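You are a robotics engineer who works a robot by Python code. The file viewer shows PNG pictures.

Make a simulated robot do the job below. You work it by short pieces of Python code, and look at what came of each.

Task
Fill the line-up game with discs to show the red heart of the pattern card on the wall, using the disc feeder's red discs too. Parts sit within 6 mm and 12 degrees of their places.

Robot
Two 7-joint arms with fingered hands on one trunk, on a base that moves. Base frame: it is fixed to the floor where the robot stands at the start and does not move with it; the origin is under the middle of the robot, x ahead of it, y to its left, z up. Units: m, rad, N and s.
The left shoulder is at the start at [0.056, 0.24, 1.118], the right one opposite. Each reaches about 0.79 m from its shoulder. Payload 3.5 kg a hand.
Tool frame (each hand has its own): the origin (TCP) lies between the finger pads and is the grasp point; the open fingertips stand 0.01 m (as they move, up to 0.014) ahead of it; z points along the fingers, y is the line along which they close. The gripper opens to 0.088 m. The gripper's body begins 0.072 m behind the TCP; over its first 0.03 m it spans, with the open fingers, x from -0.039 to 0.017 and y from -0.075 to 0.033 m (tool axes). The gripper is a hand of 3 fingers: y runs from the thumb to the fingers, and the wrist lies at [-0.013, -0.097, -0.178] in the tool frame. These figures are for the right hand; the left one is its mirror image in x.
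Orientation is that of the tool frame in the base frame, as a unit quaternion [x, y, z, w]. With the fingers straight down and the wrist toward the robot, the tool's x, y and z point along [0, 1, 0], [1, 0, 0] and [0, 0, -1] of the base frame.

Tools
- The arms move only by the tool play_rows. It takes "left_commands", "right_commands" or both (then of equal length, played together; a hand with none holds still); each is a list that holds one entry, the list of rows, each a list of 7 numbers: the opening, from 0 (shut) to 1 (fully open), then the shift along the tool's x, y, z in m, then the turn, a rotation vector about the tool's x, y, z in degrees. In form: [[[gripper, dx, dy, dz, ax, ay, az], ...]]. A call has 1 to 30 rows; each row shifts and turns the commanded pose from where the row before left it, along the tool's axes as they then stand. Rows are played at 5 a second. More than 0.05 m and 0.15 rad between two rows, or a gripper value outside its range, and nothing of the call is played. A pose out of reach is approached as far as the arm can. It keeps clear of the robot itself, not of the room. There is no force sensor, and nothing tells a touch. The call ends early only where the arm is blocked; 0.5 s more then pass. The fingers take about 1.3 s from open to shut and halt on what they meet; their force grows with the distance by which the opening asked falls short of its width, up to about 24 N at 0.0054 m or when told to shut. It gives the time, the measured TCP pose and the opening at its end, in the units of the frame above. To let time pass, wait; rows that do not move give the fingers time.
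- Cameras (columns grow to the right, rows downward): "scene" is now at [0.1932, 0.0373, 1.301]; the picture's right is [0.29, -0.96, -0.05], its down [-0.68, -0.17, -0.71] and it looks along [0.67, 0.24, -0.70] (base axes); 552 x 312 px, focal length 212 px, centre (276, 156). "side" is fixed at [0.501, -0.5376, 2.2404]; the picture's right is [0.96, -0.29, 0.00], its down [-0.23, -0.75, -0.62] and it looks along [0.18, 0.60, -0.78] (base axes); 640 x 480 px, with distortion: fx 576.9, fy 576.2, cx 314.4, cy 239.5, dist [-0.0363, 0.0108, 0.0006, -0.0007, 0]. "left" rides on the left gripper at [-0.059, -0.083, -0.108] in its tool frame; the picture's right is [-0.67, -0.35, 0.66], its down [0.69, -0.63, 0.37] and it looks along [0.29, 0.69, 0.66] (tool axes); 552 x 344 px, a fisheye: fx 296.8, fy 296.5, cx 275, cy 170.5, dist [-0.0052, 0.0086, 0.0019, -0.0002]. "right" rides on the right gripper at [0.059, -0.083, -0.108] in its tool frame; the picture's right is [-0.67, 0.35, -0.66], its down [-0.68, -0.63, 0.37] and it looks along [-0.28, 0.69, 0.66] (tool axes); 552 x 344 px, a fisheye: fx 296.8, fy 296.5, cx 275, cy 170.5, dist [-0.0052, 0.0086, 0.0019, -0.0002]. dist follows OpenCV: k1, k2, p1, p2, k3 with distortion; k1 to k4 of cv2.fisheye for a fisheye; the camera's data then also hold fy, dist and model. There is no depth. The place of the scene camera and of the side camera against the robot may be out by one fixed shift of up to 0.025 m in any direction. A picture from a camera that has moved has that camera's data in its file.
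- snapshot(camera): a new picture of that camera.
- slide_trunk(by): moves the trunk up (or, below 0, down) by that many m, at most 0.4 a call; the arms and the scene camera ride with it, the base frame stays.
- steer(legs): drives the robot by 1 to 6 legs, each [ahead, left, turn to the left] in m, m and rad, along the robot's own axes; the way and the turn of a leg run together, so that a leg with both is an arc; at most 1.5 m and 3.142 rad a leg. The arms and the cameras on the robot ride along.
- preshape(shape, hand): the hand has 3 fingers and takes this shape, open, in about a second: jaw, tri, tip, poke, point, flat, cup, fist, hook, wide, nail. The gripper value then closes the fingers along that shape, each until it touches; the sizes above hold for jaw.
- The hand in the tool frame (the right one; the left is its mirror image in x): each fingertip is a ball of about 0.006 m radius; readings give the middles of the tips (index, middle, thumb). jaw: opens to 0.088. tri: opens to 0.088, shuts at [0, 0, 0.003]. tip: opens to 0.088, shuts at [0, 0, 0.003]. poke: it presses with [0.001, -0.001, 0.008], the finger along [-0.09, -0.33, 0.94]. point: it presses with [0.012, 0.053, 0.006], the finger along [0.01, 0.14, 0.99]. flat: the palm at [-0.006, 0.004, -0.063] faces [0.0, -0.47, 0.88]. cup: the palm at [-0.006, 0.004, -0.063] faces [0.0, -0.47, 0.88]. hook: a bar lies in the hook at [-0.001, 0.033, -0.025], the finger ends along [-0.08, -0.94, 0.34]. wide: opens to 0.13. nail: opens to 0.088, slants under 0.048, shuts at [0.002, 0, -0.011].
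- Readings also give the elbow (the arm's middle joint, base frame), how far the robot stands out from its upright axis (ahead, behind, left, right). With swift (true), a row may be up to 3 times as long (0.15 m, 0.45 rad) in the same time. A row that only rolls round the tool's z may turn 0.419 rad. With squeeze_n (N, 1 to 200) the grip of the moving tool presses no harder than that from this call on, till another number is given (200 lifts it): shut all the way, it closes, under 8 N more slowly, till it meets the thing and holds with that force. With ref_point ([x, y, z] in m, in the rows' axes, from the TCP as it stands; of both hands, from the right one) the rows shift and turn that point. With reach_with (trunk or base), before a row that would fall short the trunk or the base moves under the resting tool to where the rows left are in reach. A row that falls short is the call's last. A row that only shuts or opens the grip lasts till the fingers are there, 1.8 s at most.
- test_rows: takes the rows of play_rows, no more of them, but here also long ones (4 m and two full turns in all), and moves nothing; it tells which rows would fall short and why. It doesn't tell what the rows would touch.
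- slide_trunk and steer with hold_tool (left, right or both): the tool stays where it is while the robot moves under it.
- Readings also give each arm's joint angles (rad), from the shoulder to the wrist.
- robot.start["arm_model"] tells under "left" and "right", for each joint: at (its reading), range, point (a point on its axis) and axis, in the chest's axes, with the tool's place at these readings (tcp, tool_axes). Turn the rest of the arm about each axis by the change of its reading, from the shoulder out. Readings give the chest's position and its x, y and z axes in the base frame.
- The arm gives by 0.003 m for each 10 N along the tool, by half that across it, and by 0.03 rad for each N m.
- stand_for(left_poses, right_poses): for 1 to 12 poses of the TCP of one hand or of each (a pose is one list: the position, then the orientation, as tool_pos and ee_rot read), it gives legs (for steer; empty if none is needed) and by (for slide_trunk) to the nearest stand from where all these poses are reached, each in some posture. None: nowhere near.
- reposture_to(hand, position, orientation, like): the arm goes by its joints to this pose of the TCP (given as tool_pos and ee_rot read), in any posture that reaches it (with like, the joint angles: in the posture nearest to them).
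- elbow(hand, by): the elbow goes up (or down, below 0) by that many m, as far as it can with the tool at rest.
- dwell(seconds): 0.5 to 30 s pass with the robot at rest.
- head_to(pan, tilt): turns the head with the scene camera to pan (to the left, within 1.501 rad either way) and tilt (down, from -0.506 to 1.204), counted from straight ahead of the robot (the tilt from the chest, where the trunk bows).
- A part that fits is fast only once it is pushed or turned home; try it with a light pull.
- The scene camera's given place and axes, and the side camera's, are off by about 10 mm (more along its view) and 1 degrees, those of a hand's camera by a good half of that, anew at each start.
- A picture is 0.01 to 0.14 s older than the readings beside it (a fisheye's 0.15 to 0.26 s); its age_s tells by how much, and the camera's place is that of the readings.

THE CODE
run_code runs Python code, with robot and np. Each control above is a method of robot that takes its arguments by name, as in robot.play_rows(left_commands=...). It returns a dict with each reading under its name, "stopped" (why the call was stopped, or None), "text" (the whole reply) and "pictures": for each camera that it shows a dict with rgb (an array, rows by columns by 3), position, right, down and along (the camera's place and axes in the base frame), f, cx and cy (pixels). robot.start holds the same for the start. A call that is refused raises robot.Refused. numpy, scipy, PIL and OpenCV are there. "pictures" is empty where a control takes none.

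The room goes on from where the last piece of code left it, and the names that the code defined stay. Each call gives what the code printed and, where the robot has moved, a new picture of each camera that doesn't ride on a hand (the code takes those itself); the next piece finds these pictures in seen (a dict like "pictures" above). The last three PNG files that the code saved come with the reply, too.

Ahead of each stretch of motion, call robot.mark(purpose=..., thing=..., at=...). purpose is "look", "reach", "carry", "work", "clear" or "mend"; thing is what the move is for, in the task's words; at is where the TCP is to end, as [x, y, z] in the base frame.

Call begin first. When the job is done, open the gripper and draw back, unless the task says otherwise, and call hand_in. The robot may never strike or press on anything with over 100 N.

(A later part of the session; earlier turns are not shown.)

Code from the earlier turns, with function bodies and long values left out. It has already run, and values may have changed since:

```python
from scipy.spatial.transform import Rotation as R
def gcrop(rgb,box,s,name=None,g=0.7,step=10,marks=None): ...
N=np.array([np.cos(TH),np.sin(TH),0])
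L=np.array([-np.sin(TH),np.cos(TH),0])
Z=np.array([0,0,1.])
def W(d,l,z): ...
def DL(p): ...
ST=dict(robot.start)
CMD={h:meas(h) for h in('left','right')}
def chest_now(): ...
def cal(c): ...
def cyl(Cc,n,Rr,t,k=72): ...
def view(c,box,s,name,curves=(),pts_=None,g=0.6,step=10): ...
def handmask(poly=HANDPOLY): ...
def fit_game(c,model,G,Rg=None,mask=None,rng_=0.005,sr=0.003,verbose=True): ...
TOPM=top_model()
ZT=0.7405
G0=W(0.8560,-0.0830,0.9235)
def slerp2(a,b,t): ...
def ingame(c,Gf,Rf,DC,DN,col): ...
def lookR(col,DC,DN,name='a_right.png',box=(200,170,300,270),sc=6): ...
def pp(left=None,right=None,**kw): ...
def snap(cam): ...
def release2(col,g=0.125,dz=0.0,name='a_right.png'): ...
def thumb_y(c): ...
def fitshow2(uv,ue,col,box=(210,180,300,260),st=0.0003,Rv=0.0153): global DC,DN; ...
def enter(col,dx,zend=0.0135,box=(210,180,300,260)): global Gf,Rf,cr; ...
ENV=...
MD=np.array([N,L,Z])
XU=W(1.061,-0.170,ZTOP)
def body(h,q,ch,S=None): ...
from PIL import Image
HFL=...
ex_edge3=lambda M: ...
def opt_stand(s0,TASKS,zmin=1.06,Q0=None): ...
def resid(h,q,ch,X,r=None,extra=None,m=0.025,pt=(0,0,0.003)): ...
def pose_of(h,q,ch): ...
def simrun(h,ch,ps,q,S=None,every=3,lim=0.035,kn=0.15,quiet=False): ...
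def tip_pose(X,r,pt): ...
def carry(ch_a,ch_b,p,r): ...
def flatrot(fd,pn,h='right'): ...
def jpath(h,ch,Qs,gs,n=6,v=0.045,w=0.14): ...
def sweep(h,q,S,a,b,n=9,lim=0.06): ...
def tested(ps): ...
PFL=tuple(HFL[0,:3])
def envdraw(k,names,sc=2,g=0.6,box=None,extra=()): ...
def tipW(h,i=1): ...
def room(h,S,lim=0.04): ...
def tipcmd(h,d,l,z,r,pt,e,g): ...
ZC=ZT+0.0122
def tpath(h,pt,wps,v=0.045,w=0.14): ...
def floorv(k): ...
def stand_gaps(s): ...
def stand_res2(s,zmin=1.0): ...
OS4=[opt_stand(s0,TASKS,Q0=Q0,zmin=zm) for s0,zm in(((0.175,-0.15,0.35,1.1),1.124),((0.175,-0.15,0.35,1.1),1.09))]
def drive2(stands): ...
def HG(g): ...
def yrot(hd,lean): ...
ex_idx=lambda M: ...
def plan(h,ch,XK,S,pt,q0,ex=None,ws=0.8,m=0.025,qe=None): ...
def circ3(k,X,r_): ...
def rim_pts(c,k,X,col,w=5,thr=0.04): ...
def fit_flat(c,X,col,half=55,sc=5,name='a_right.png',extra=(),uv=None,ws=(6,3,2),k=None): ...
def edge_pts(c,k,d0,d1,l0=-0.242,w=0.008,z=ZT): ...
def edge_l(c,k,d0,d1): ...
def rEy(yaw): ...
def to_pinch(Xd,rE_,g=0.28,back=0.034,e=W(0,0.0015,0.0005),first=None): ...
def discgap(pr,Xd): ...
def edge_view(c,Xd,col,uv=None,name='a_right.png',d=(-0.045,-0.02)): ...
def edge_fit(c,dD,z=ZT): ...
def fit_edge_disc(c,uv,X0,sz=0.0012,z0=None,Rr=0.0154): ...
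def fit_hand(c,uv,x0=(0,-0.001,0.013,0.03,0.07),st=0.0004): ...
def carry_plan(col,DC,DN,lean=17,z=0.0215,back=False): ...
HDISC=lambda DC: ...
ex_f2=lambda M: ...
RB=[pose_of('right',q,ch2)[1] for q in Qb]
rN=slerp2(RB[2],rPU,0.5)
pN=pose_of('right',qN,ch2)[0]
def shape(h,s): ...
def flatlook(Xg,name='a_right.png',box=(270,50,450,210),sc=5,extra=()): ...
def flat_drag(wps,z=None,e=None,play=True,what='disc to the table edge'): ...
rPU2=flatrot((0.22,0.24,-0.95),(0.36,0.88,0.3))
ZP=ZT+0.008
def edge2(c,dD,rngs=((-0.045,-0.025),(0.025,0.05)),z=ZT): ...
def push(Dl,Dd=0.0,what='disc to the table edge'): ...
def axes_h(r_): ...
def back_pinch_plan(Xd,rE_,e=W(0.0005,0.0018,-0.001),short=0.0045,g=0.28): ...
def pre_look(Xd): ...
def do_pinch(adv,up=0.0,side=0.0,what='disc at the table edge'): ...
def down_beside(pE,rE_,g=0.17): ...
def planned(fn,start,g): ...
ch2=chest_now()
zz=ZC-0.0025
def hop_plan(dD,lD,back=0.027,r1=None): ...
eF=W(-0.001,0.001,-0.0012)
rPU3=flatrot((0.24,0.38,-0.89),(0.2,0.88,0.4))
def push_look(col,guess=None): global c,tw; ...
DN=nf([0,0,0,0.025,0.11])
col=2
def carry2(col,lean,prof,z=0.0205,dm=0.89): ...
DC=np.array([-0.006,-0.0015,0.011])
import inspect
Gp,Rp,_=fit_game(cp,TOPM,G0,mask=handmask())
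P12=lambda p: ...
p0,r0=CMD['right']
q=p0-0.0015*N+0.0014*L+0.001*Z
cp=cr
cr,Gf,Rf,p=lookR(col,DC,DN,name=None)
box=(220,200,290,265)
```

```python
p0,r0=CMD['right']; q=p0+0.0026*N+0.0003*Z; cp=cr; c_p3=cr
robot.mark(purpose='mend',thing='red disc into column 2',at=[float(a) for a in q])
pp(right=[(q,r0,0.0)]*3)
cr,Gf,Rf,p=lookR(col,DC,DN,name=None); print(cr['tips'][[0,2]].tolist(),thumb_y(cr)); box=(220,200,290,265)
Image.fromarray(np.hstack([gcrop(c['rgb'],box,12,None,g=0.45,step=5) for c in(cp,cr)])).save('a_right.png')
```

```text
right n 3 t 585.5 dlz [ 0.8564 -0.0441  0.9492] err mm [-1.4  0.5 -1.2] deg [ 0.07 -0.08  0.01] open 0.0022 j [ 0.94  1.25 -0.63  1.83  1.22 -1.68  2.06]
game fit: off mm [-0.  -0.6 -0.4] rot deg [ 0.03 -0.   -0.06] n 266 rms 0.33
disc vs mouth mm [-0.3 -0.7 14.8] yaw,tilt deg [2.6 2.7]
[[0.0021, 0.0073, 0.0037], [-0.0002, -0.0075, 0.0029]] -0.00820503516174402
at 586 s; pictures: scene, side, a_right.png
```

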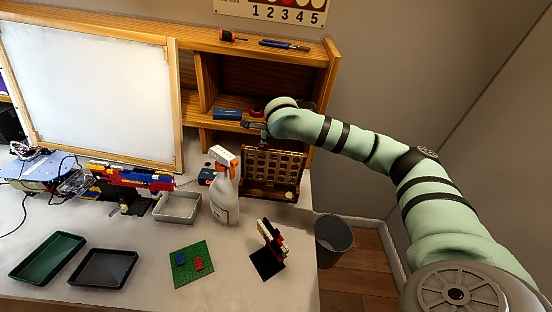

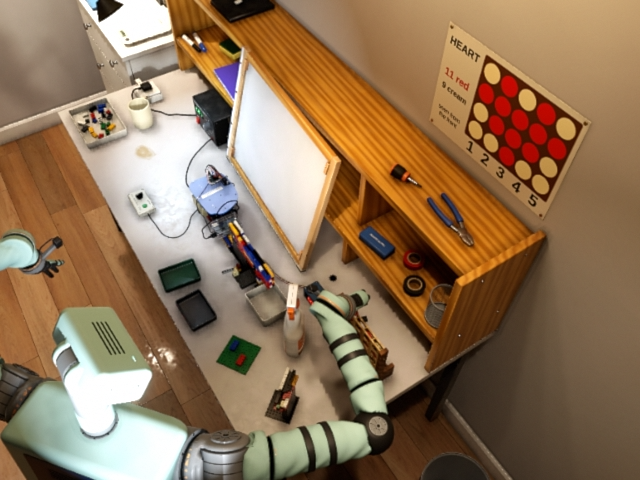

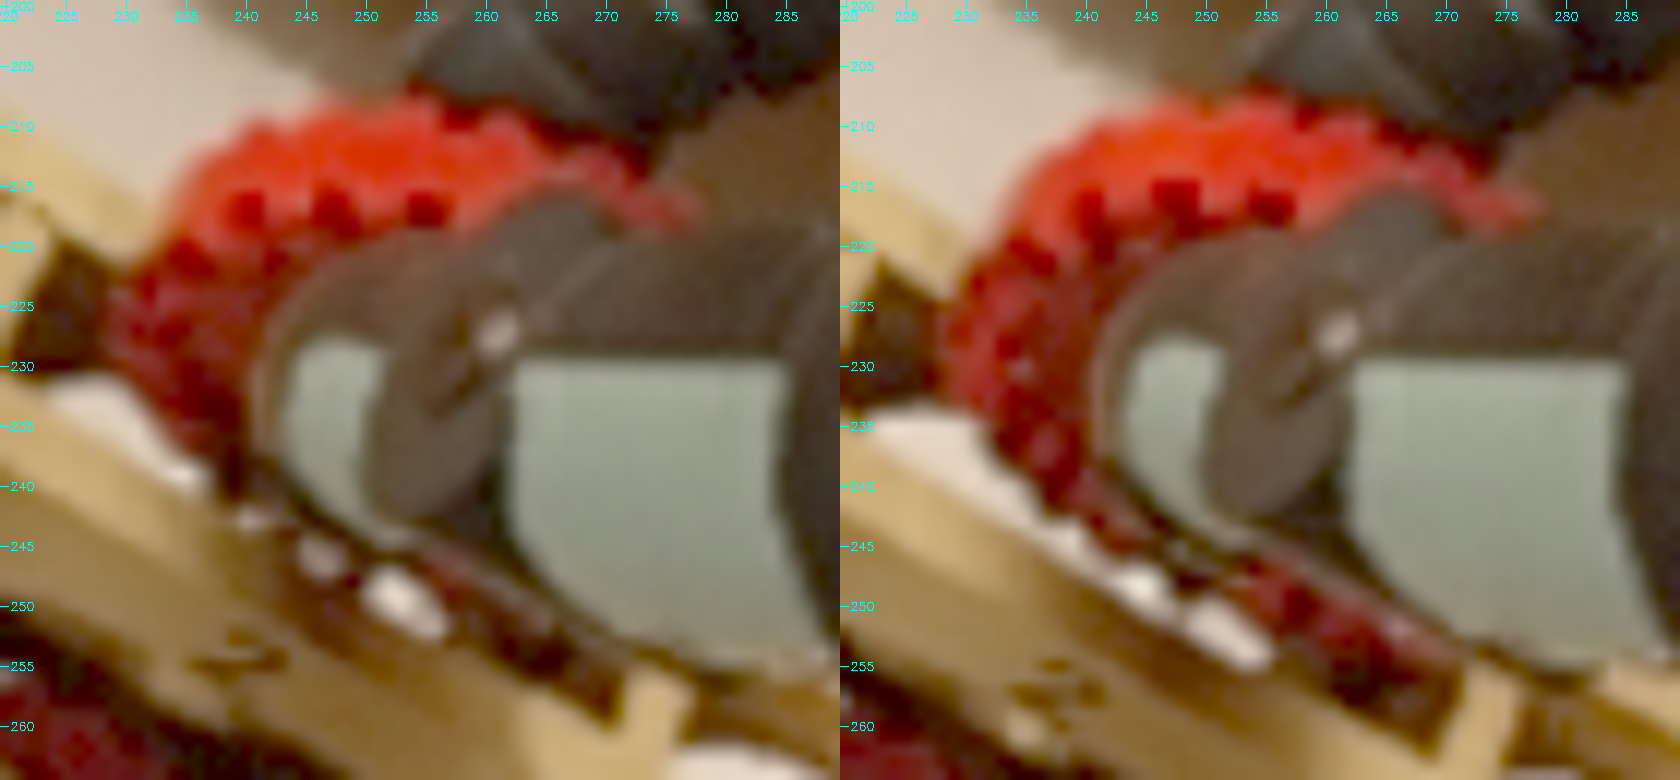

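```python
p0,r0=CMD['right']; q=p0+0.0005*N+0.0003*L; cp=cr
robot.mark(purpose='carry',thing='red disc into column 2',at=[float(a) for a in q-0.004*Z])
pp(right=[(q-a*0.004*Z,r0,0.0) for a in(0.3,1,1,1)])
cr,Gf,Rf,p=lookR(col,DC,DN,name=None); print(cr['tips'][[0,2]].tolist(),thumb_y(cr)); box=(220,200,290,265)
Image.fromarray(np.hstack([gcrop(c['rgb'],box,12,None,g=0.45,step=5) for c in(cp,cr)])).save('a_right.png')
```

```text
right n 4 t 586.8 dlz [ 0.8574 -0.0427  0.9456] err mm [-0.9  1.6 -0.8] deg [ 0.07 -0.08  0.01] open 0.0022 j [ 0.93  1.24 -0.64  1.83  1.21 -1.67  2.05]
game fit: off mm [ 0.2  0.5 -0.5] rot deg [ 0.04 -0.   -0.06] n 267 rms 0.34
disc vs mouth mm [ 0.6 -0.4 11.2] yaw,tilt deg [2.6 2.7]
[[0.0021, 0.0073, 0.0037], [-0.0002, -0.0075, 0.0029]] -0.008182975206611563
at 587 s; pictures: scene, side, a_right.png
```

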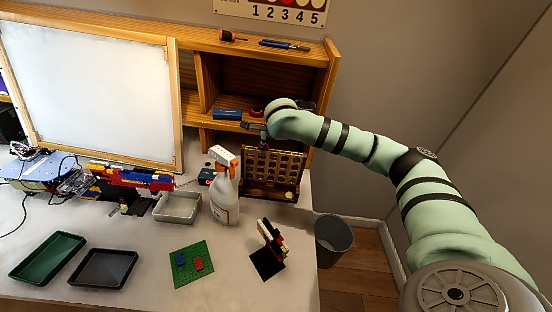

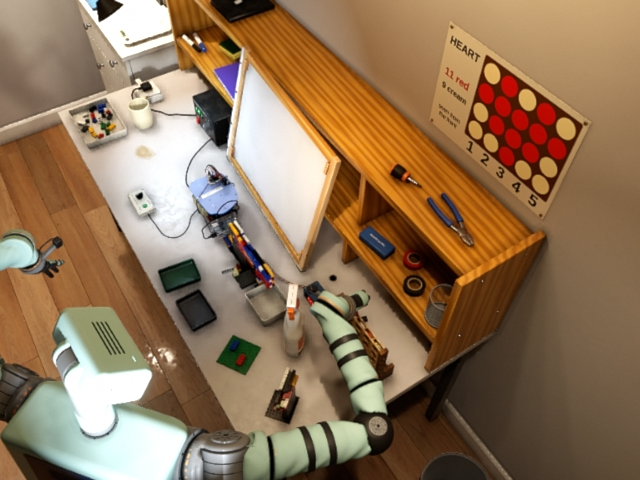

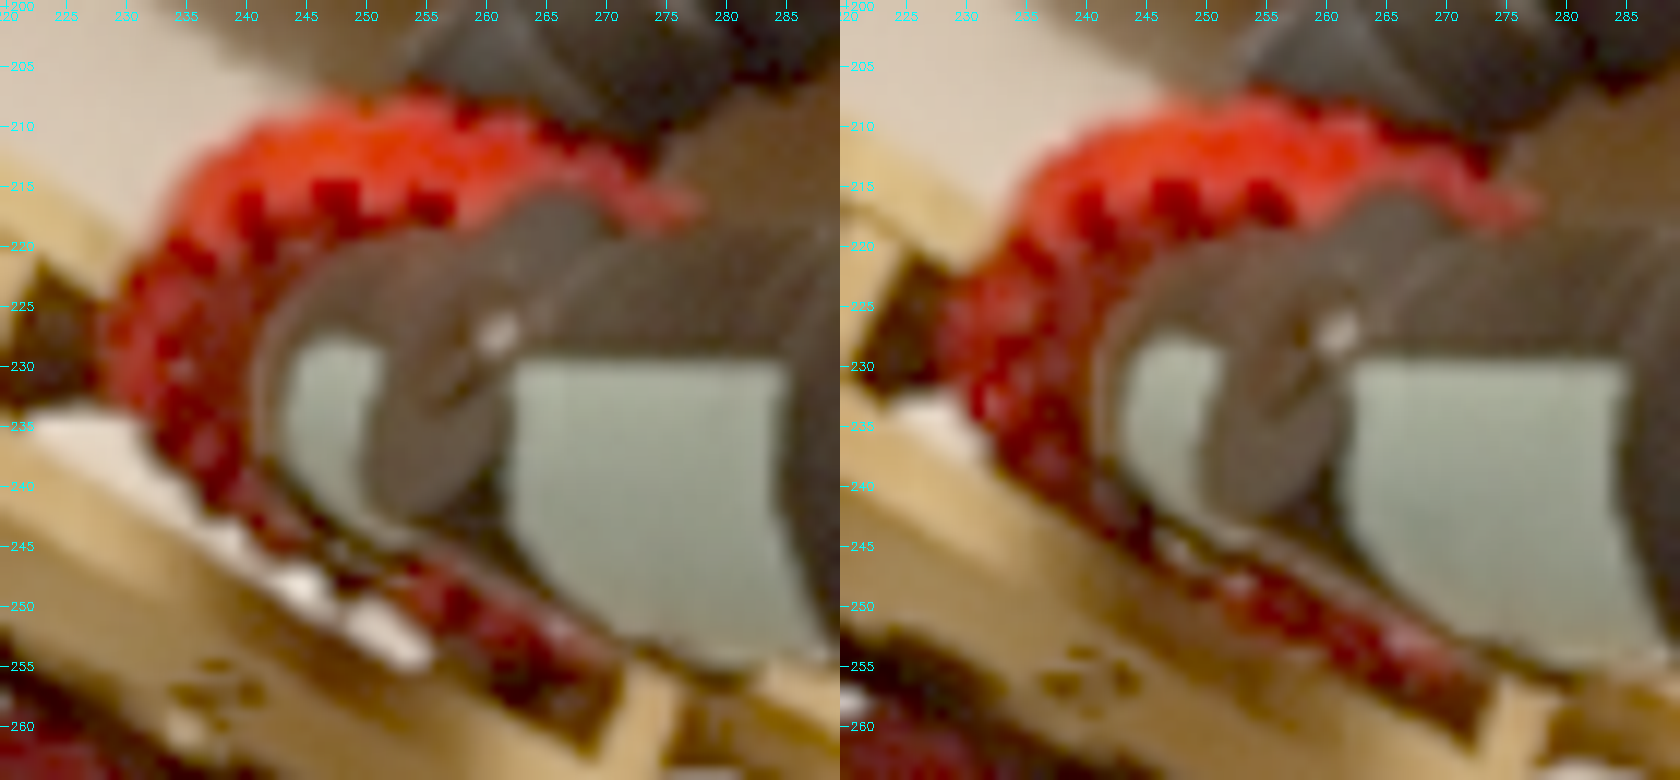

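```python
p=enter(col,0,zend=0.0065)
```

```text
disc vs mouth mm [ 0.6 -0.4 11.2] yaw,tilt deg [2.6 2.7]
right n 4 t 588.1 dlz [ 0.8565 -0.0437  0.9399] err mm [-1.8  0.3 -1.8] deg [ 0.07 -0.08  0.01] open 0.0022 j [ 0.92  1.24 -0.64  1.83  1.19 -1.66  2.05]
game fit: off mm [-1.4  0.9 -0.4] rot deg [ 0.1   0.01 -0.02] n 243 rms 0.38
disc vs mouth mm [ 1.2 -1.8  5.4] yaw,tilt deg [2.5 2.7]
[[0.0021, 0.0073, 0.0037], [-0.0002, -0.0075, 0.0029]] -0.008190526315789473
at 588 s; pictures: scene, side, a_right.png
```

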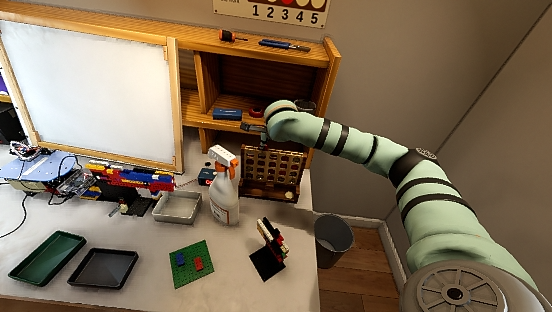

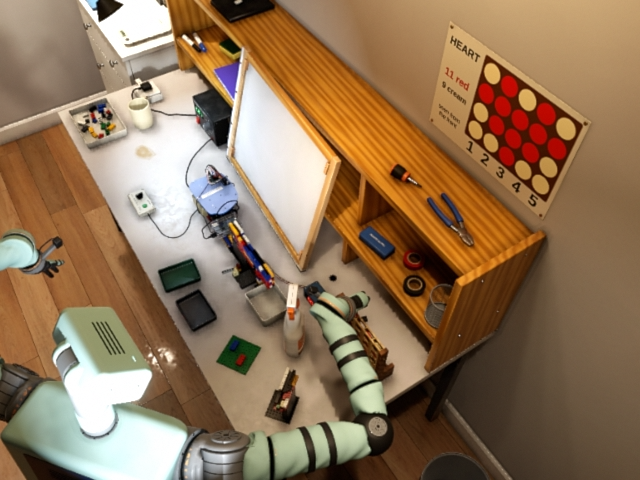

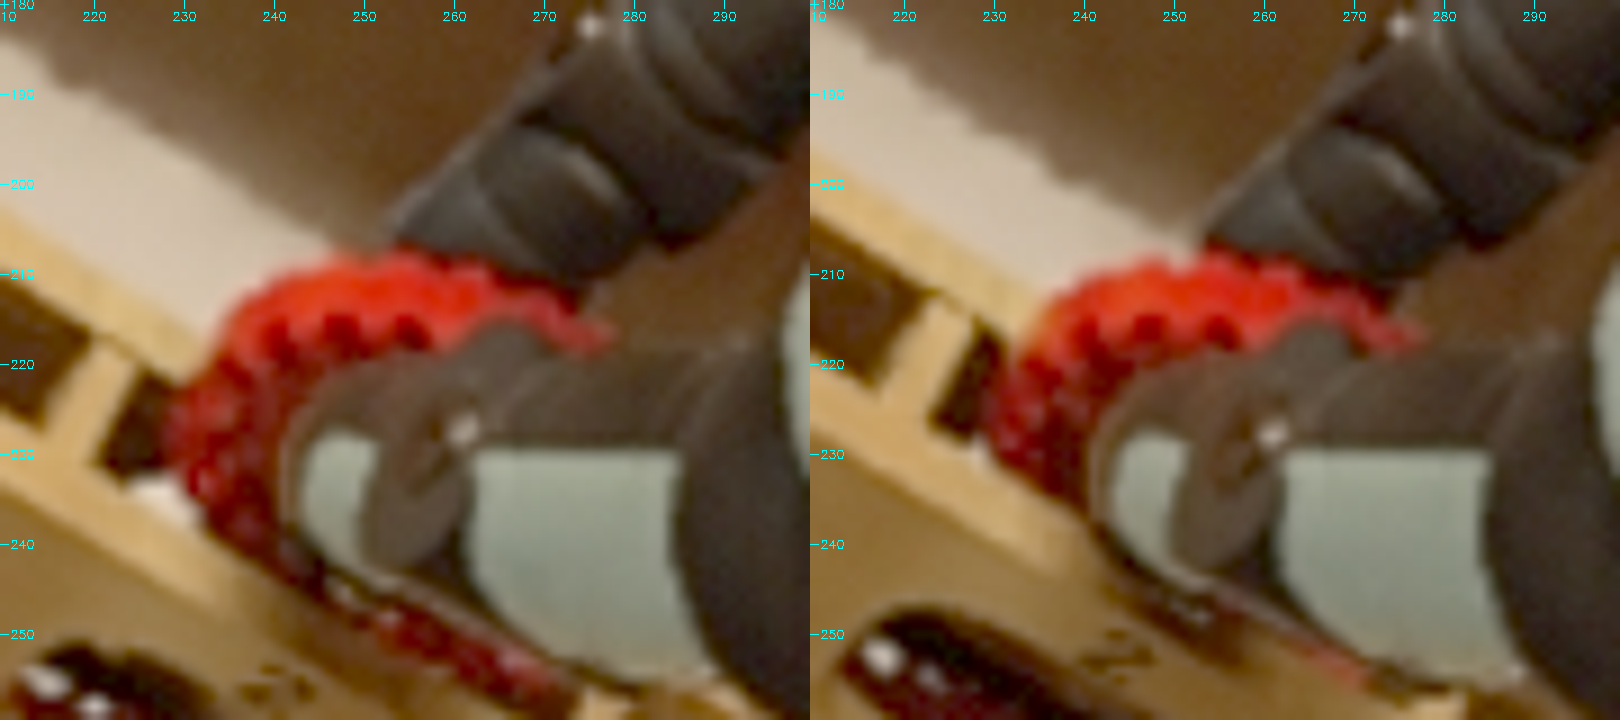

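```python
c=release2(col,g=0.17)
```

```text
game fit: off mm [-1.4  0.9 -0.5] rot deg [ 0.1   0.01 -0.02] n 242 rms 0.38
[[0.0011, 0.0134, 0.0041], [-0.0003, -0.013, 0.0032]]
at 590 s; pictures: scene, side, a_right.png
```

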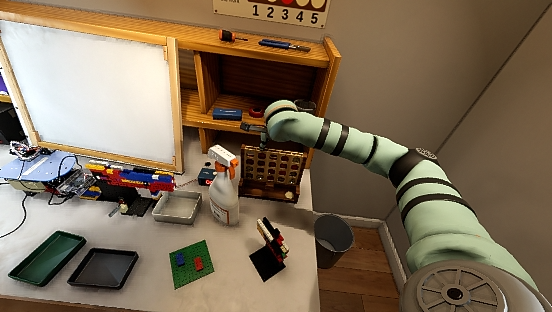

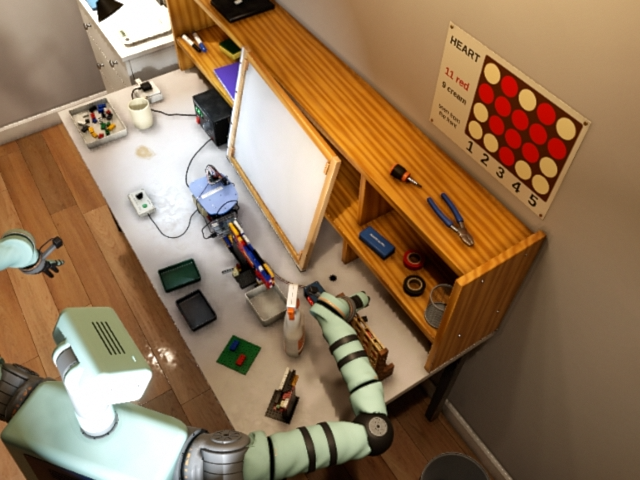

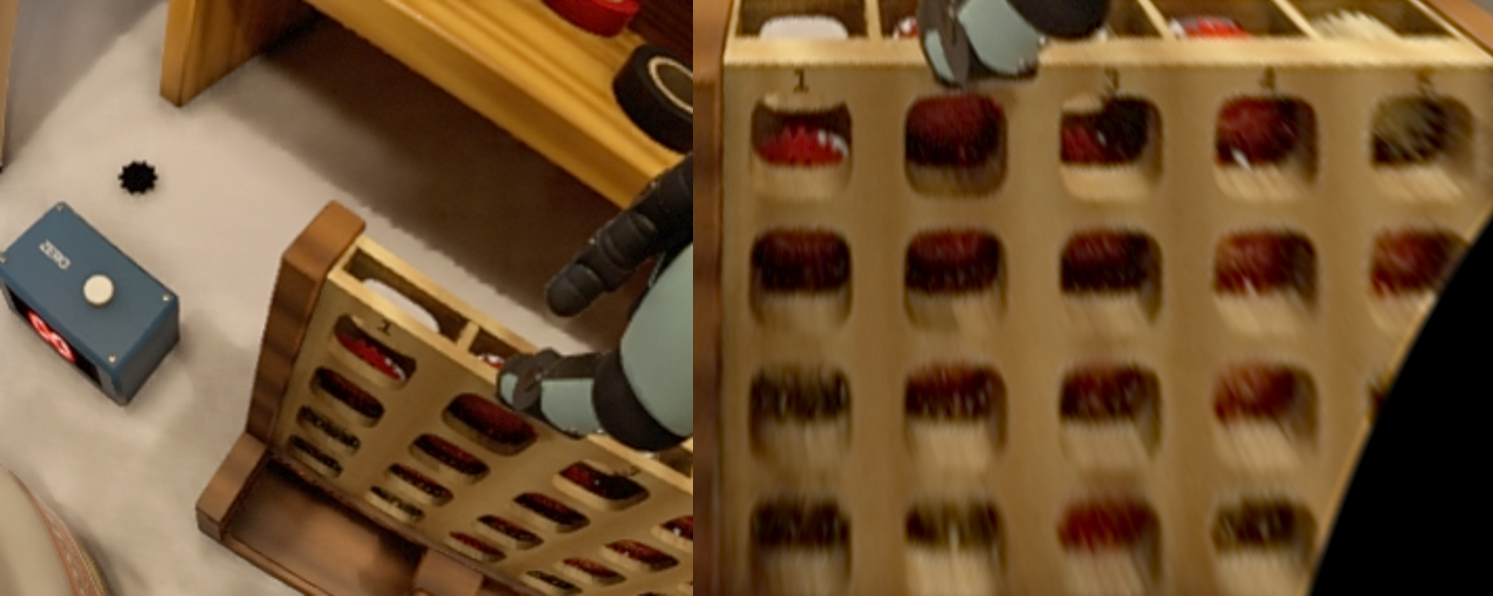

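```python
for k,v in ENV.items(): print(k,v)
print('HFL',HFL.round(4)); print('PFL',PFL,'eF',DL(eF),'ZC',ZC,'zz',zz,'ZP',ZP,'XU',XU, 'pN',DL(pN))
ax=lambda r:'x %s y %s z %s'%tuple((MD@r.as_matrix()[:,i]).round(2) for i in range(3))
print('rN',ax(rN)); 
for i,r in enumerate(RB): print('RB',i,ax(r))
print('rPU2',ax(rPU2)); print('rPU3',ax(rPU3)); print(OS4[0][0])
```

```text
table ((0.455, 1.27), (-0.243, 1.3), (0.7, 0.7405))
grid ((0.843, 0.869), (-0.1875, 0.021), (0.7405, 0.93))
footR ((0.807, 0.907), (-0.1875, -0.174), (0.7405, 0.787))
footL ((0.807, 0.907), (0.007, 0.021), (0.7405, 0.787))
lip ((0.807, 0.812), (-0.18, 0.01), (0.7405, 0.757))
tab ((0.82, 0.848), (-0.099, -0.067), (0.76, 0.785))
board ((0.988, 1.25), (-0.223, 1.0), (0.885, 0.91))
panel ((0.993, 1.25), (-0.242, -0.219), (0.7405, 1.21))
topboard ((0.99, 1.25), (-0.223, 1.0), (1.13, 1.2))
cup ((1.01, 1.11), (-0.215, -0.1), (0.91, 1.02))
divider ((1.01, 1.25), (0.198, 0.216), (0.7405, 1.15))
counter ((0.833, 0.885), (0.086, 0.168), (0.7405, 0.789))
tower ((0.545, 0.66), (-0.152, -0.045), (0.7405, 0.868))
bin ((0.672, 0.78), (0.136, 0.25), (0.7405, 0.778))
ramp ((0.728, 0.79), (0.195, 0.6), (0.74, 0.895))
canvas ((0.87, 1.0), (0.24, 0.76), (0.74, 1.2))
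plate ((0.52, 0.63), (0.02, 0.15), (0.74, 0.756))
redtray ((0.482, 0.575), (0.228, 0.355), (0.7405, 0.7615))
wallR ((-1, 1.4), (-1.5, -0.92), (0, 3))
wallB ((1.26, 1.5), (-1.5, 1.5), (0, 3))
bot0 ((0.712, 0.712), (0.023, 0.023), (0.7405, 0.99))
bot1 ((0.725, 0.725), (0.043, 0.043), (0.7405, 0.99))
bot2 ((0.738, 0.738), (0.063, 0.063), (0.7405, 0.99))
lever ((0.645, 0.72), (0.325, 0.37), (0.74, 0.79))
greentray ((0.49, 0.59), (0.37, 0.5), (0.7405, 0.762))
machine ((0.68, 0.85), (0.55, 0.75), (0.7405, 0.93))
nozzle [[0.69, 0.72], [-0.005, 0.03], [0.96, 1.02]]
pole [[0.105, 0.15], [-0.675, -0.63], [0, 2.3]]
HFL [[-0.009   0.0885 -0.0177  0.006 ]
 [ 0.0101  0.0809 -0.0207  0.006 ]
 [-0.009   0.069  -0.031   0.009 ]
 [-0.009   0.046  -0.045   0.011 ]
 [ 0.009   0.056  -0.037   0.01  ]
 [-0.009   0.022  -0.059   0.014 ]
 [ 0.006   0.022  -0.059   0.014 ]
 [ 0.0345  0.0479 -0.0401  0.007 ]
 [ 0.031   0.018  -0.054   0.01  ]
 [ 0.016  -0.018  -0.076   0.017 ]
 [-0.009  -0.008  -0.092   0.026 ]
 [-0.008  -0.042  -0.095   0.028 ]
 [-0.013  -0.047  -0.131   0.039 ]
 [-0.013  -0.07   -0.153   0.043 ]
 [-0.013  -0.097  -0.178   0.049 ]
 [ 0.064  -0.092  -0.118   0.023 ]
 [ 0.035  -0.075  -0.128   0.014 ]]
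PFL (np.float64(-0.009), np.float64(0.0885), np.float64(-0.0177)) eF [-0.001   0.001  -0.0012] ZC 0.7527 zz 0.7502000000000001 ZP 0.7485 XU [1.0685 0.1141 0.752 ] pN [ 0.8909 -0.2442  0.8749]
rN x [0.8  0.39 0.45] y [ 0.52 -0.07 -0.85] z [-0.3   0.92 -0.26]
RB 0 x [0.74 0.34 0.58] y [ 0.55  0.18 -0.81] z [-0.38  0.92 -0.06]
RB 1 x [0.67 0.46 0.58] y [ 0.56  0.19 -0.8 ] z [-0.49  0.86 -0.13]
RB 2 x [0.75 0.41 0.52] y [ 0.53  0.1  -0.84] z [-0.39  0.91 -0.14]
RB 3 x [0.86 0.27 0.44] y [ 0.44  0.04 -0.9 ] z [-0.26  0.96 -0.09]
RB 4 x [0.93 0.1  0.34] y [ 0.34 -0.01 -0.94] z [-0.09  0.99 -0.04]
rPU2 x [ 0.91 -0.41  0.11] y [ 0.02 -0.2  -0.98] z [ 0.42  0.89 -0.18]
rPU3 x [ 0.95 -0.28  0.14] y [ 0.12 -0.08 -0.99] z [ 0.29  0.96 -0.04]
[[ 0.6374  1.1574 -0.716   1.6722  1.8556 -1.1202 -0.8925]
 [-0.3616  0.9614  0.138   1.5888  2.2944 -0.9974  1.8942]
 [ 0.3221  0.8589  0.2663  0.7789  2.0549 -1.2625  2.0212]
 [ 0.6016  0.9622 -0.0783  0.7814  2.3117 -1.4867  1.353 ]
 [ 0.7379  0.9029 -0.1694  0.6738  2.2836 -1.3867  1.3877]
 [ 0.4929  0.8248 -0.0624  0.9615  1.4777 -0.4367  1.2363]
 [ 0.9371  1.1335 -0.4983  1.7439  1.2533 -1.7043  1.8862]
 [ 0.316   1.4503 -0.0062  1.929   1.3627 -1.4372  1.6699]]
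at 590 s; pictures: none, as the robot has not moved
```

```python
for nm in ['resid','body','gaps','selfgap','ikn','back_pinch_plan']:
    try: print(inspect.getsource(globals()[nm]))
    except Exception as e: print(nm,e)
print(ch2, DL(XU))
cs=snap('scene'); cd=snap('side')
Image.fromarray(np.hstack([gcrop(cs['rgb'],(190,110,340,230),6,None,g=0.6),gcrop(cd['rgb'],(320,260,470,380),6,None,g=0.5)])).save('a.png')
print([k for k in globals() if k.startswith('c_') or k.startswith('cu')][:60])
```

```text
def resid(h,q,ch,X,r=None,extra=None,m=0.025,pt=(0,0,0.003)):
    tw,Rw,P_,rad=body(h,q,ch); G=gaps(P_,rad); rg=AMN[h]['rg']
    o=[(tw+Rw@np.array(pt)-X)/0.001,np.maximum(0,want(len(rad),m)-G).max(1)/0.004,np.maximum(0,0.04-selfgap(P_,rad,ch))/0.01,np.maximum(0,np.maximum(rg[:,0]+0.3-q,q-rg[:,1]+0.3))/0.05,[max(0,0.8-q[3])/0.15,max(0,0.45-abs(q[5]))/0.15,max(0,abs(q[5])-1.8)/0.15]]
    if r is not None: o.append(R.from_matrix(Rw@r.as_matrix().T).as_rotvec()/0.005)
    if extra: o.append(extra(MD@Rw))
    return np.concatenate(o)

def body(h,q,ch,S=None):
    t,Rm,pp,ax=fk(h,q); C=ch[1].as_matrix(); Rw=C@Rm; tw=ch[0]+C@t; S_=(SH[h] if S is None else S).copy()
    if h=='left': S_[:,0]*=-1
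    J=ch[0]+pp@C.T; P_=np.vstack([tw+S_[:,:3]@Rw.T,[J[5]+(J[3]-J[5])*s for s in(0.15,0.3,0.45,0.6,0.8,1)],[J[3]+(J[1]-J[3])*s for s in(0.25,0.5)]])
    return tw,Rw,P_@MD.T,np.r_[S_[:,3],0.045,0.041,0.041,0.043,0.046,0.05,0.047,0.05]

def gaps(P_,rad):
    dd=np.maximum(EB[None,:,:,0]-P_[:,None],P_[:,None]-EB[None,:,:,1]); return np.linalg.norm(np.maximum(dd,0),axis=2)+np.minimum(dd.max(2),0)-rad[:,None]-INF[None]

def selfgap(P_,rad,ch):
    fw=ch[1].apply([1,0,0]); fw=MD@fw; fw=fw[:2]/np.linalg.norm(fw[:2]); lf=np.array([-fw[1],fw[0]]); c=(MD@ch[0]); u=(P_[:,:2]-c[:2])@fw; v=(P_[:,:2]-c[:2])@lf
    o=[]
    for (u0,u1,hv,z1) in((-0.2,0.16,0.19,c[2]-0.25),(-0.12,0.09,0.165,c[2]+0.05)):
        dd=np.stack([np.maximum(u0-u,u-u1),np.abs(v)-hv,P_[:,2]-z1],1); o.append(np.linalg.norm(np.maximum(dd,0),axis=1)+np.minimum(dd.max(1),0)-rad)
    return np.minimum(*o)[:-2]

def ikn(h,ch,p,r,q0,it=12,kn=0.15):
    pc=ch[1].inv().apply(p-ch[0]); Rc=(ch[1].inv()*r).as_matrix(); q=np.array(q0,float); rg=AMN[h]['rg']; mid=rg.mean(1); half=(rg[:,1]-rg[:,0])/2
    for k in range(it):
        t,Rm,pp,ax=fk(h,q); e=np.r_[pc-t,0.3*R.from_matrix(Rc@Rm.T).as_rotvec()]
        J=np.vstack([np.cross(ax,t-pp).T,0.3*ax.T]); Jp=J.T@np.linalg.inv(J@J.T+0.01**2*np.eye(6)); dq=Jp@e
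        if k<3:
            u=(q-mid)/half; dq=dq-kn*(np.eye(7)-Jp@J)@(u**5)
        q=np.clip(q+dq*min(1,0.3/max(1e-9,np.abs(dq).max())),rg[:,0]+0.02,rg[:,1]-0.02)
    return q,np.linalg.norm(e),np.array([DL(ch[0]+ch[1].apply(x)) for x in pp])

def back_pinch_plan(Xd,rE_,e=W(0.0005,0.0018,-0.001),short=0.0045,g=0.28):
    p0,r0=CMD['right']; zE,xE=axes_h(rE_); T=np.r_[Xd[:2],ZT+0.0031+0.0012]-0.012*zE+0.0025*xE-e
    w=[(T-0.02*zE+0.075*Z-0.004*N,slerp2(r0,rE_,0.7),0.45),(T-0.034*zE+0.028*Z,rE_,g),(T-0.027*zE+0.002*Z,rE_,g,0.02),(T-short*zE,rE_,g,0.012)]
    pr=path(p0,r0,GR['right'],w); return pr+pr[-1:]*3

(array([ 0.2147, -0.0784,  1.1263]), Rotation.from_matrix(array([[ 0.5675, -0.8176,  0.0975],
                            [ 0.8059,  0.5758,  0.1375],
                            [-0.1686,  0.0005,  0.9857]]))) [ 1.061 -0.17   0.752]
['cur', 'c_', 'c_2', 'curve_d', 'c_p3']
at 591 s; pictures: a.png
```

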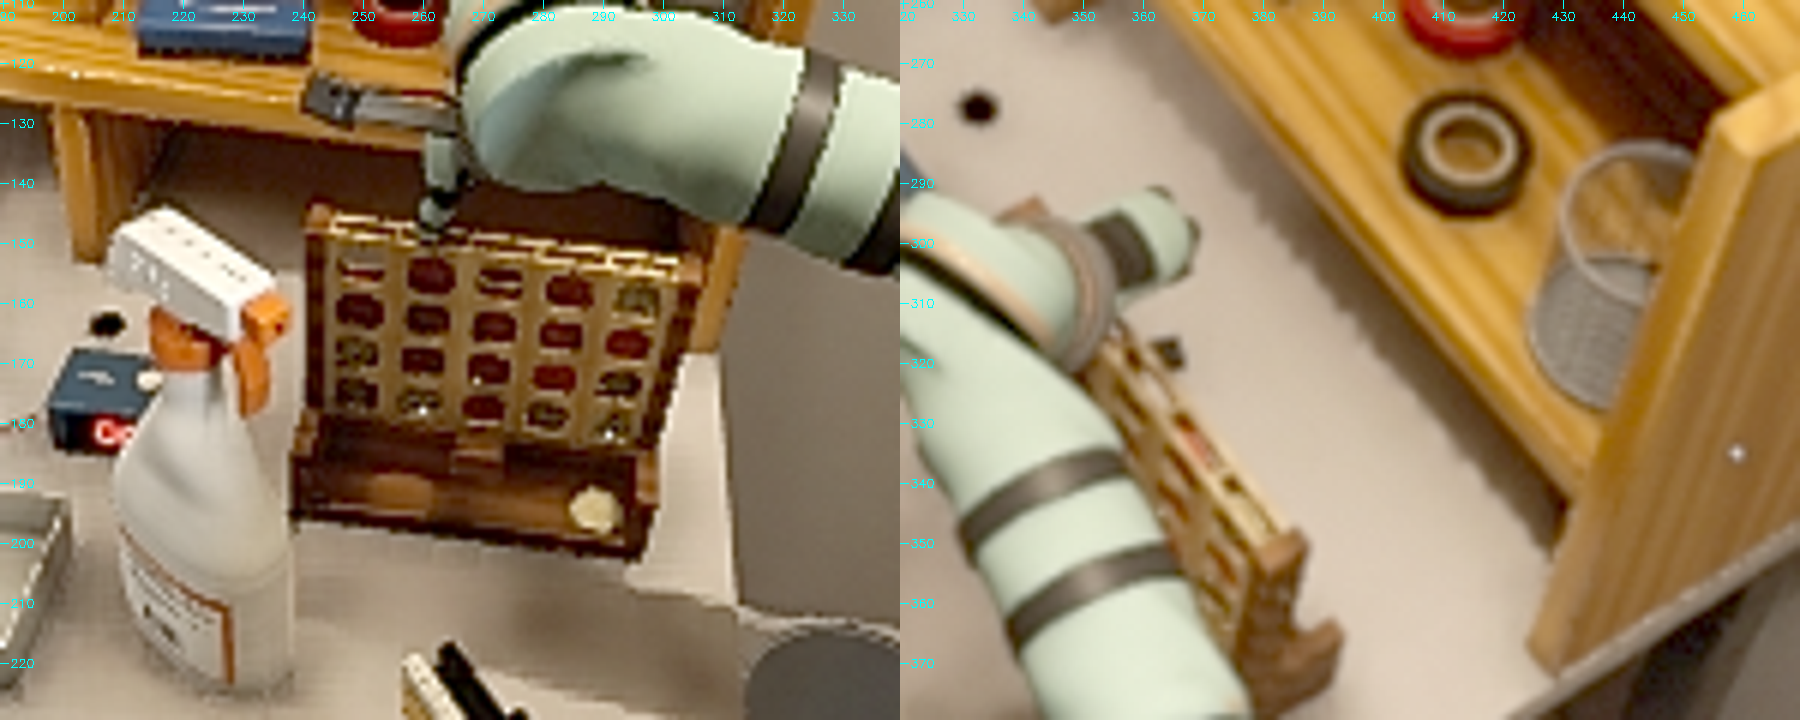

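```python
ch2n=chest_now(); print(ch2n[0],ch2[0],(ch2n[1].inv()*ch2[1]).magnitude())
qU=OS4[0][0][5]; qnow=np.array(ST['right_joint angles'])
# the posture beside the game that I used before
prD=down_beside(pN,rN); QD=simrun('right',ch2,prD,qnow,HG(0.17),kn=0.04,every=4); qN=QD[-1]
XK=[W(0.935,-0.215,0.752),W(0.955,-0.20,0.752),W(0.98,-0.186,0.752),W(1.005,-0.178,0.752),W(1.033,-0.173,0.752),W(1.061,-0.170,0.752)]
Q0=np.array([qN+(qU-qN)*t for t in np.linspace(0.1,1,6)])
QU=plan('right',ch2,XK,HFL,PFL,Q0)
```

```text
[ 0.2139 -0.0762  1.1243] [ 0.2147 -0.0784  1.1263] 0.0023466905392595812
0 tcp [ 0.858 -0.047  0.963] q [ 0.96  1.25 -0.63  1.82  1.24 -1.7   2.05] elbow [ 0.67 -0.37  1.08] 
4 tcp [ 0.851 -0.19   0.969] q [ 0.36  1.85 -0.34  1.92  1.52 -1.02  1.85] elbow [ 0.59 -0.48  1.2 ] 
8 tcp [ 0.859 -0.258  0.923] q [ 0.3   1.94 -0.64  1.63  2.4  -0.66  1.13] elbow [ 0.58 -0.49  1.22] 
12 tcp [ 0.883 -0.251  0.883] q [ 0.38  1.58 -0.58  1.19  2.76 -1.1   1.2 ] elbow [ 0.61 -0.48  1.11] 
13 tcp [ 0.891 -0.244  0.875] q [ 0.44  1.47 -0.57  1.06  2.8  -1.23  1.28] elbow [ 0.62 -0.47  1.08] 
least room {'grid': (23, 1, 0)}
cost 13.5
  [ 0.935 -0.215  0.752] q [ 0.35  1.27 -0.36  1.18  2.37 -1.01  1.27] z [-0.3   0.9  -0.33] y [ 0.65 -0.06 -0.76] {}
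  [ 0.955 -0.2    0.752] q [ 0.36  1.2  -0.31  1.16  2.27 -0.93  1.24] z [-0.23  0.92 -0.31] y [ 0.7  -0.07 -0.71] {}
  [ 0.98  -0.186  0.752] q [ 0.36  1.1  -0.23  1.15  2.09 -0.81  1.2 ] z [-0.14  0.94 -0.31] y [ 0.77 -0.09 -0.63] {'panel': (23, 4)}
  [ 1.005 -0.178  0.752] q [ 0.36  0.96 -0.11  1.13  1.86 -0.67  1.16] z [-0.01  0.96 -0.29] y [ 0.85 -0.14 -0.51] {'grid': (24, 11), 'panel': (20, 3)}
  [ 1.033 -0.173  0.752] q [ 0.49  0.94 -0.19  1.07  1.48 -0.66  1.48] z [ 0.08  0.91 -0.41] y [ 0.83 -0.29 -0.48] {'grid': (22, 13), 'panel': (19, 5)}
  [ 1.061 -0.17   0.752] q [ 0.52  0.8  -0.06  0.94  1.48 -0.45  1.21] z [ 0.22  0.93 -0.28] y [ 0.86 -0.32 -0.4 ] {'grid': (19, 13), 'footR': (19, 11), 'panel': (8, 10)}
at 591 s; pictures: none, as the robot has not moved
```

```python
XK=[W(0.94,-0.212,0.752),W(0.965,-0.194,0.752),W(0.99,-0.181,0.752),W(1.015,-0.174,0.752),W(1.038,-0.171,0.752),W(1.060,-0.169,0.752)]
Q0=np.array([QU[0]+(QU[-1]-QU[0])*t for t in np.linspace(0,1,6)])
QU=plan('right',ch2,XK,HFL,PFL,Q0,ws=2.2)
RU=[R.from_matrix(body('right',q,ch2)[1]) for q in QU]
print([round(np.degrees((a.inv()*b).magnitude()),1) for a,b in zip([rN]+RU[:-1],RU)])
def inplan():
    w=[(W(0.955,-0.225,0.785)-eF,slerp2(RU[0],RU[1],0.5),1.0),(W(0.99,-0.183,0.768)-eF,RU[2],1.0,0.03)]
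    return tpath('right',PFL,w)
prI=planned(inplan,(pN,rN),1.0); print(len(prI)); QI=simrun('right',ch2,prI,qN,HFL,kn=0.04,every=2)
def inplan2():
    w=[(W(*DL(XK[i])[:2],z)-eF,RU[i],1.0,0.02) for i,z in((3,0.766),(4,0.764),(5,0.761))]
    return tpath('right',PFL,w,w=0.1)
prJ=planned(inplan2,prI[-1],1.0); print(len(prJ)); QJ=simrun('right',ch2,prJ,QI[-1],HFL,kn=0.04,every=1)
```

```text
cost 14.0
  [ 0.94  -0.212  0.752] q [ 0.32  1.19 -0.2   1.29  1.96 -1.09  1.4 ] z [-0.32  0.79 -0.52] y [ 0.76 -0.12 -0.64] {}
  [ 0.965 -0.194  0.752] q [ 0.39  1.11 -0.2   1.21  1.91 -1.03  1.39] z [-0.24  0.85 -0.47] y [ 0.77 -0.13 -0.63] {}
  [ 0.99  -0.181  0.752] q [ 0.45  1.05 -0.19  1.11  1.85 -0.97  1.38] z [-0.16  0.89 -0.43] y [ 0.77 -0.16 -0.61] {'grid': (24, 11), 'panel': (24, 2)}
  [ 1.015 -0.174  0.752] q [ 0.52  1.   -0.22  1.07  1.66 -0.9   1.37] z [-0.11  0.85 -0.52] y [ 0.83 -0.21 -0.51] {'grid': (23, 11), 'panel': (21, 3)}
  [ 1.038 -0.171  0.752] q [ 0.48  0.9  -0.14  1.06  1.48 -0.59  1.43] z [ 0.13  0.93 -0.34] y [ 0.83 -0.29 -0.48] {'grid': (23, 13), 'panel': (19, 5)}
  [ 1.06  -0.169  0.752] q [ 0.52  0.81 -0.08  0.94  1.5  -0.44  1.22] z [ 0.22  0.94 -0.27] y [ 0.85 -0.32 -0.41] {'grid': (19, 13), 'footR': (20, 11), 'panel': (8, 10)}
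[np.float64(22.1), np.float64(6.0), np.float64(5.7), np.float64(8.0), np.float64(18.1), np.float64(7.7)]
5
0 tcp [ 0.886 -0.228  0.865] q [ 0.4   1.49 -0.55  1.17  2.65 -1.07  1.23] elbow [ 0.61 -0.47  1.09] 
2 tcp [ 0.89  -0.193  0.838] q [ 0.45  1.45 -0.59  1.29  2.31 -0.83  1.22] elbow [ 0.62 -0.46  1.08] 
4 tcp [ 0.925 -0.15   0.822] q [ 0.57  1.28 -0.62  1.16  2.18 -0.72  1.27] elbow [ 0.63 -0.43  1.04] 
least room {'panel': (19, 0, 3), 'board': (27, 8, 4), 'grid': (27, 11, 4)}
6
0 tcp [ 0.941 -0.14   0.813] q [ 0.64  1.25 -0.68  1.12  2.04 -0.67  1.3 ] elbow [ 0.64 -0.41  1.04] 
1 tcp [ 0.951 -0.135  0.809] q [ 0.65  1.22 -0.7   1.11  1.95 -0.58  1.33] elbow [ 0.64 -0.41  1.03] 
2 tcp [ 0.959 -0.132  0.809] q [ 0.63  1.21 -0.69  1.11  1.9  -0.46  1.36] elbow [ 0.64 -0.41  1.02] 
3 tcp [ 0.966 -0.129  0.809] q [ 0.61  1.19 -0.7   1.12  1.84 -0.34  1.41] elbow [ 0.64 -0.41  1.02] 
4 tcp [ 0.977 -0.127  0.807] q [ 0.61  1.15 -0.69  1.08  1.78 -0.23  1.42] elbow [ 0.63 -0.4   1.01] 
5 tcp [ 0.994 -0.124  0.802] q [ 0.59  1.03 -0.56  0.98  1.82 -0.19  1.22] elbow [ 0.63 -0.38  0.98] 
least room {'grid': (21, 13, 5), 'board': (25, 8, 0), 'panel': (6, 10, 5), 'footR': (29, 11, 5)}
at 591 s; pictures: none, as the robot has not moved
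```

```python
prD=down_beside(pN,rN)
if tested({'right':prD}):
    robot.mark(purpose='reach',thing='cream disc under the shelf',at=[float(a) for a in prI[-1][0]])
    pp(right=prD); shape('right','flat'); room('right',HFL)
    prI=inplan(); prI+=prI[-1:]*2; simrun('right',ch2,prI,ST['right_joint angles'],HFL,kn=0.04,quiet=True)
    if tested({'right':prI}):
        pp(right=prI); room('right',HFL)
        c=snap('right'); k=cal(c); print(DL(tipW('right')))
        Image.fromarray(envdraw(k,['panel','board'],sc=3,g=0.5,extra=list(cyl(W(1.069,-0.175,ZT+0.0031),Z,0.0156,0.0062)))).save('a_right.png')
```

```text
right n 14 t 594.5 dlz [ 0.8904 -0.2431  0.8729] err mm [-0.4  1.1 -2. ] deg [-0.12 -0.12  0.27] open 0.0143 j [ 0.42  1.48 -0.54  1.06  2.8  -1.24  1.29]
flat None 595.4 [[0.0086, 0.0765, -0.0163], [-0.0098, 0.0831, -0.0102], [0.0386, 0.0438, -0.0375]] [-0.6  1.1 -1.9]
q [ 0.42  1.48 -0.54  1.06  2.8  -1.24  1.29] z [-0.3   0.92 -0.26] y [ 0.52 -0.07 -0.85] {} elbow [ 0.61  -0.467  1.084]
least room {'panel': (19, 0, 3), 'board': (27, 8, 6), 'grid': (27, 11, 4)}
right n 7 t 597.1 dlz [ 0.9242 -0.1479  0.8203] err mm [-0.9  2.6 -1.4] deg [-0.07  0.04  0.  ] open 0.0 j [ 0.56  1.29 -0.6   1.17  2.17 -0.73  1.28]
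q [ 0.56  1.29 -0.6   1.17  2.17 -0.73  1.28] z [-0.16  0.89 -0.43] y [ 0.77 -0.15 -0.61] {'grid': (26, 11), 'board': (28, 8), 'panel': (22, 2)} elbow [ 0.627 -0.429  1.04 ]
[ 0.9897 -0.1801  0.7673]
at 597 s; pictures: scene, side, a_right.png
```

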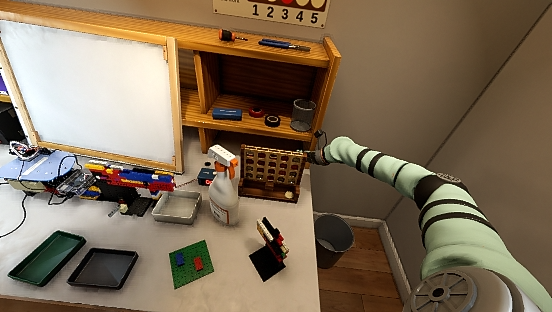

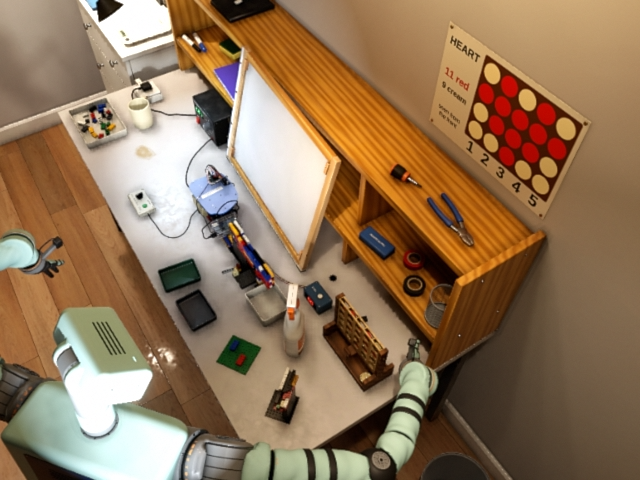

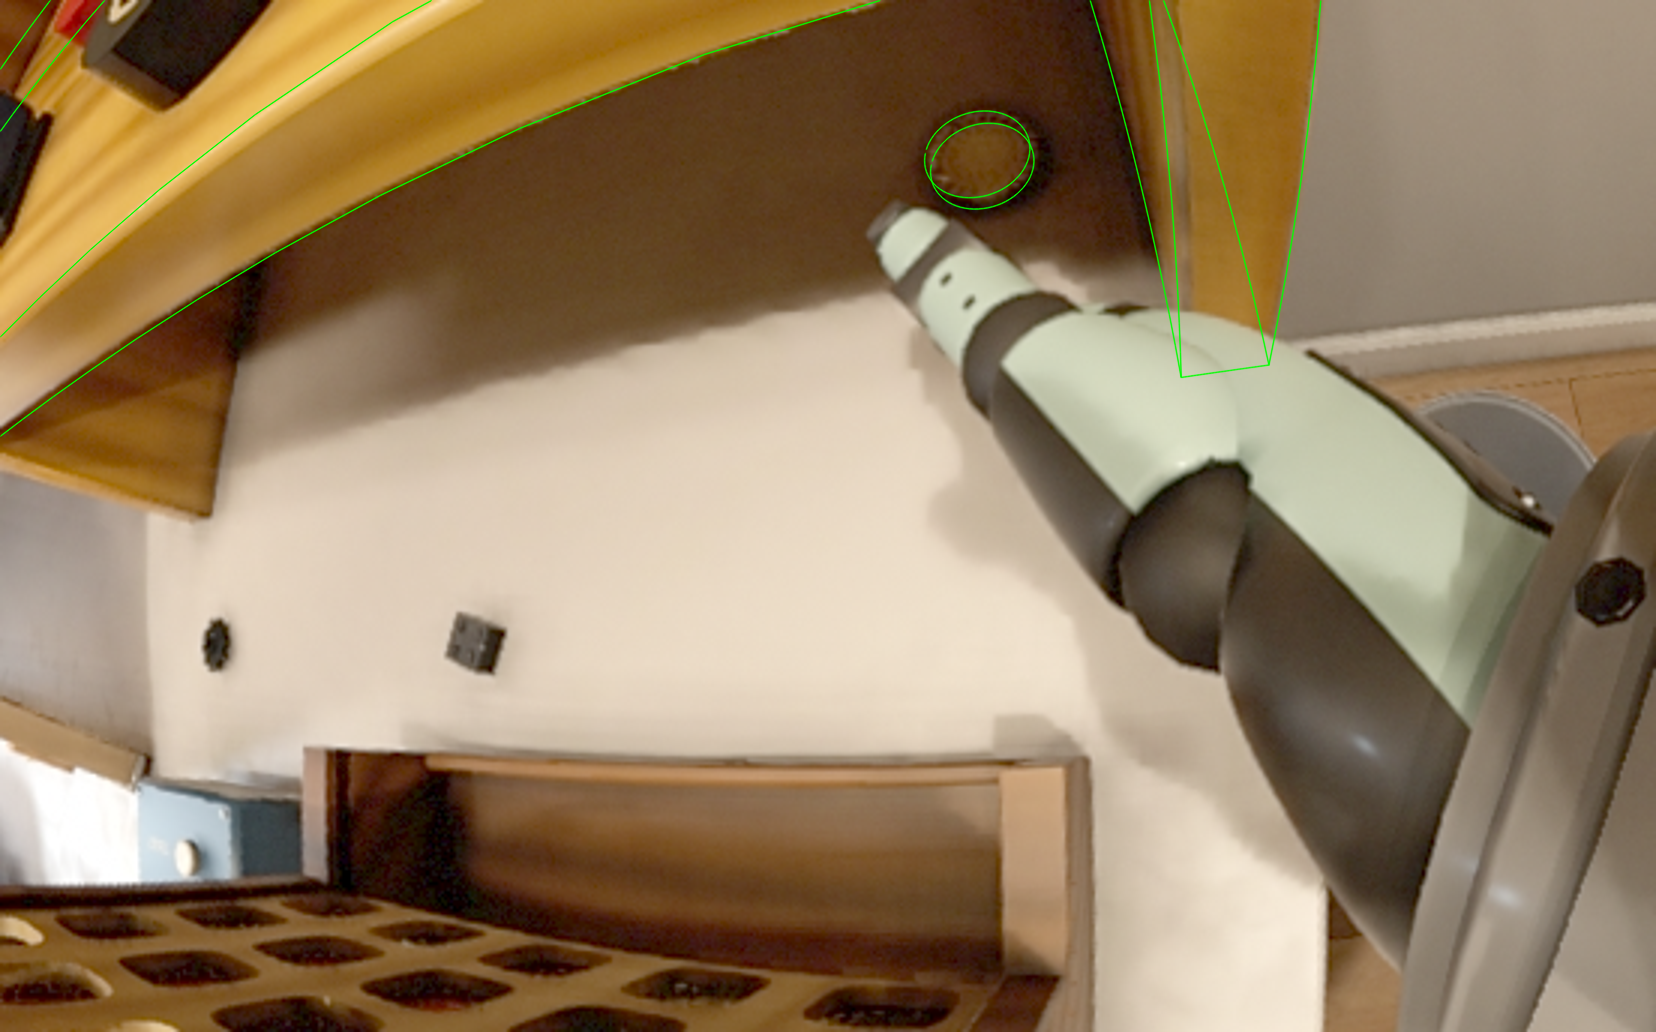

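```python
cU=c; kU=cal(cU); Xu=W(1.069,-0.1765,ZT+0.0031)
box=(295,20,365,85)
Image.fromarray(np.hstack([gcrop(cU['rgb'],box,12,None,g=0.35,step=5),view(kU,box,12,None,curves=list(cyl(Xu,Z,0.0156,0.0062)),g=0.35)])).save('a_right.png')
for ts in((0.3,0.65),(0.25,0.6),(0.4,0.75)):
    def inplan2():
        w=[(W(*DL(XK[i])[:2],z)-eF,r_,1.0,0.02) for i,z,r_ in((3,0.766,slerp2(RU[2],RU[5],ts[0])),(4,0.764,slerp2(RU[2],RU[5],ts[1])),(5,0.760,RU[5]))]
        return tpath('right',PFL,w,w=0.1)
    prJ=inplan2(); print(len(prJ)); QJ=simrun('right',ch2,[(p+eF,a,b) for p,a,b in prJ],ST['right_joint angles'],HFL,kn=0.04,every=2)
```

```text
5
0 tcp [ 0.94  -0.14   0.816] q [ 0.57  1.23 -0.61  1.13  2.09 -0.62  1.28] elbow [ 0.63 -0.42  1.03] 
2 tcp [ 0.967 -0.131  0.809] q [ 0.58  1.15 -0.6   1.08  1.95 -0.39  1.27] elbow [ 0.63 -0.41  1.01] 
4 tcp [ 0.993 -0.123  0.799] q [ 0.6   1.04 -0.57  0.98  1.83 -0.18  1.21] elbow [ 0.63 -0.38  0.98] 
least room {'grid': (19, 13, 4), 'board': (26, 8, 0), 'panel': (7, 10, 4), 'table': (33, 3, 4), 'footR': (27, 11, 4)}
5
0 tcp [ 0.942 -0.14   0.817] q [ 0.58  1.23 -0.6   1.11  2.1  -0.64  1.27] elbow [ 0.63 -0.42  1.03] 
2 tcp [ 0.969 -0.131  0.809] q [ 0.59  1.14 -0.59  1.06  1.96 -0.41  1.25] elbow [ 0.63 -0.4   1.01] 
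4 tcp [ 0.993 -0.123  0.799] q [ 0.6   1.04 -0.58  0.98  1.84 -0.18  1.21] elbow [ 0.63 -0.38  0.98] 
least room {'grid': (19, 13, 4), 'board': (24, 9, 2), 'panel': (7, 10, 4), 'table': (33, 3, 4), 'footR': (27, 11, 4)}
5
0 tcp [ 0.936 -0.142  0.817] q [ 0.56  1.25 -0.61  1.17  2.08 -0.6   1.29] elbow [ 0.63 -0.43  1.03] 
2 tcp [ 0.96  -0.131  0.809] q [ 0.56  1.18 -0.63  1.13  1.91 -0.35  1.32] elbow [ 0.63 -0.41  1.01] 
4 tcp [ 0.993 -0.123  0.799] q [ 0.59  1.03 -0.57  0.98  1.82 -0.18  1.21] elbow [ 0.63 -0.38  0.98] 
least room {'grid': (19, 13, 4), 'board': (27, 8, 0), 'panel': (7, 10, 4), 'table': (33, 3, 4), 'footR': (27, 11, 4)}
at 597 s; pictures: a_right.png
```

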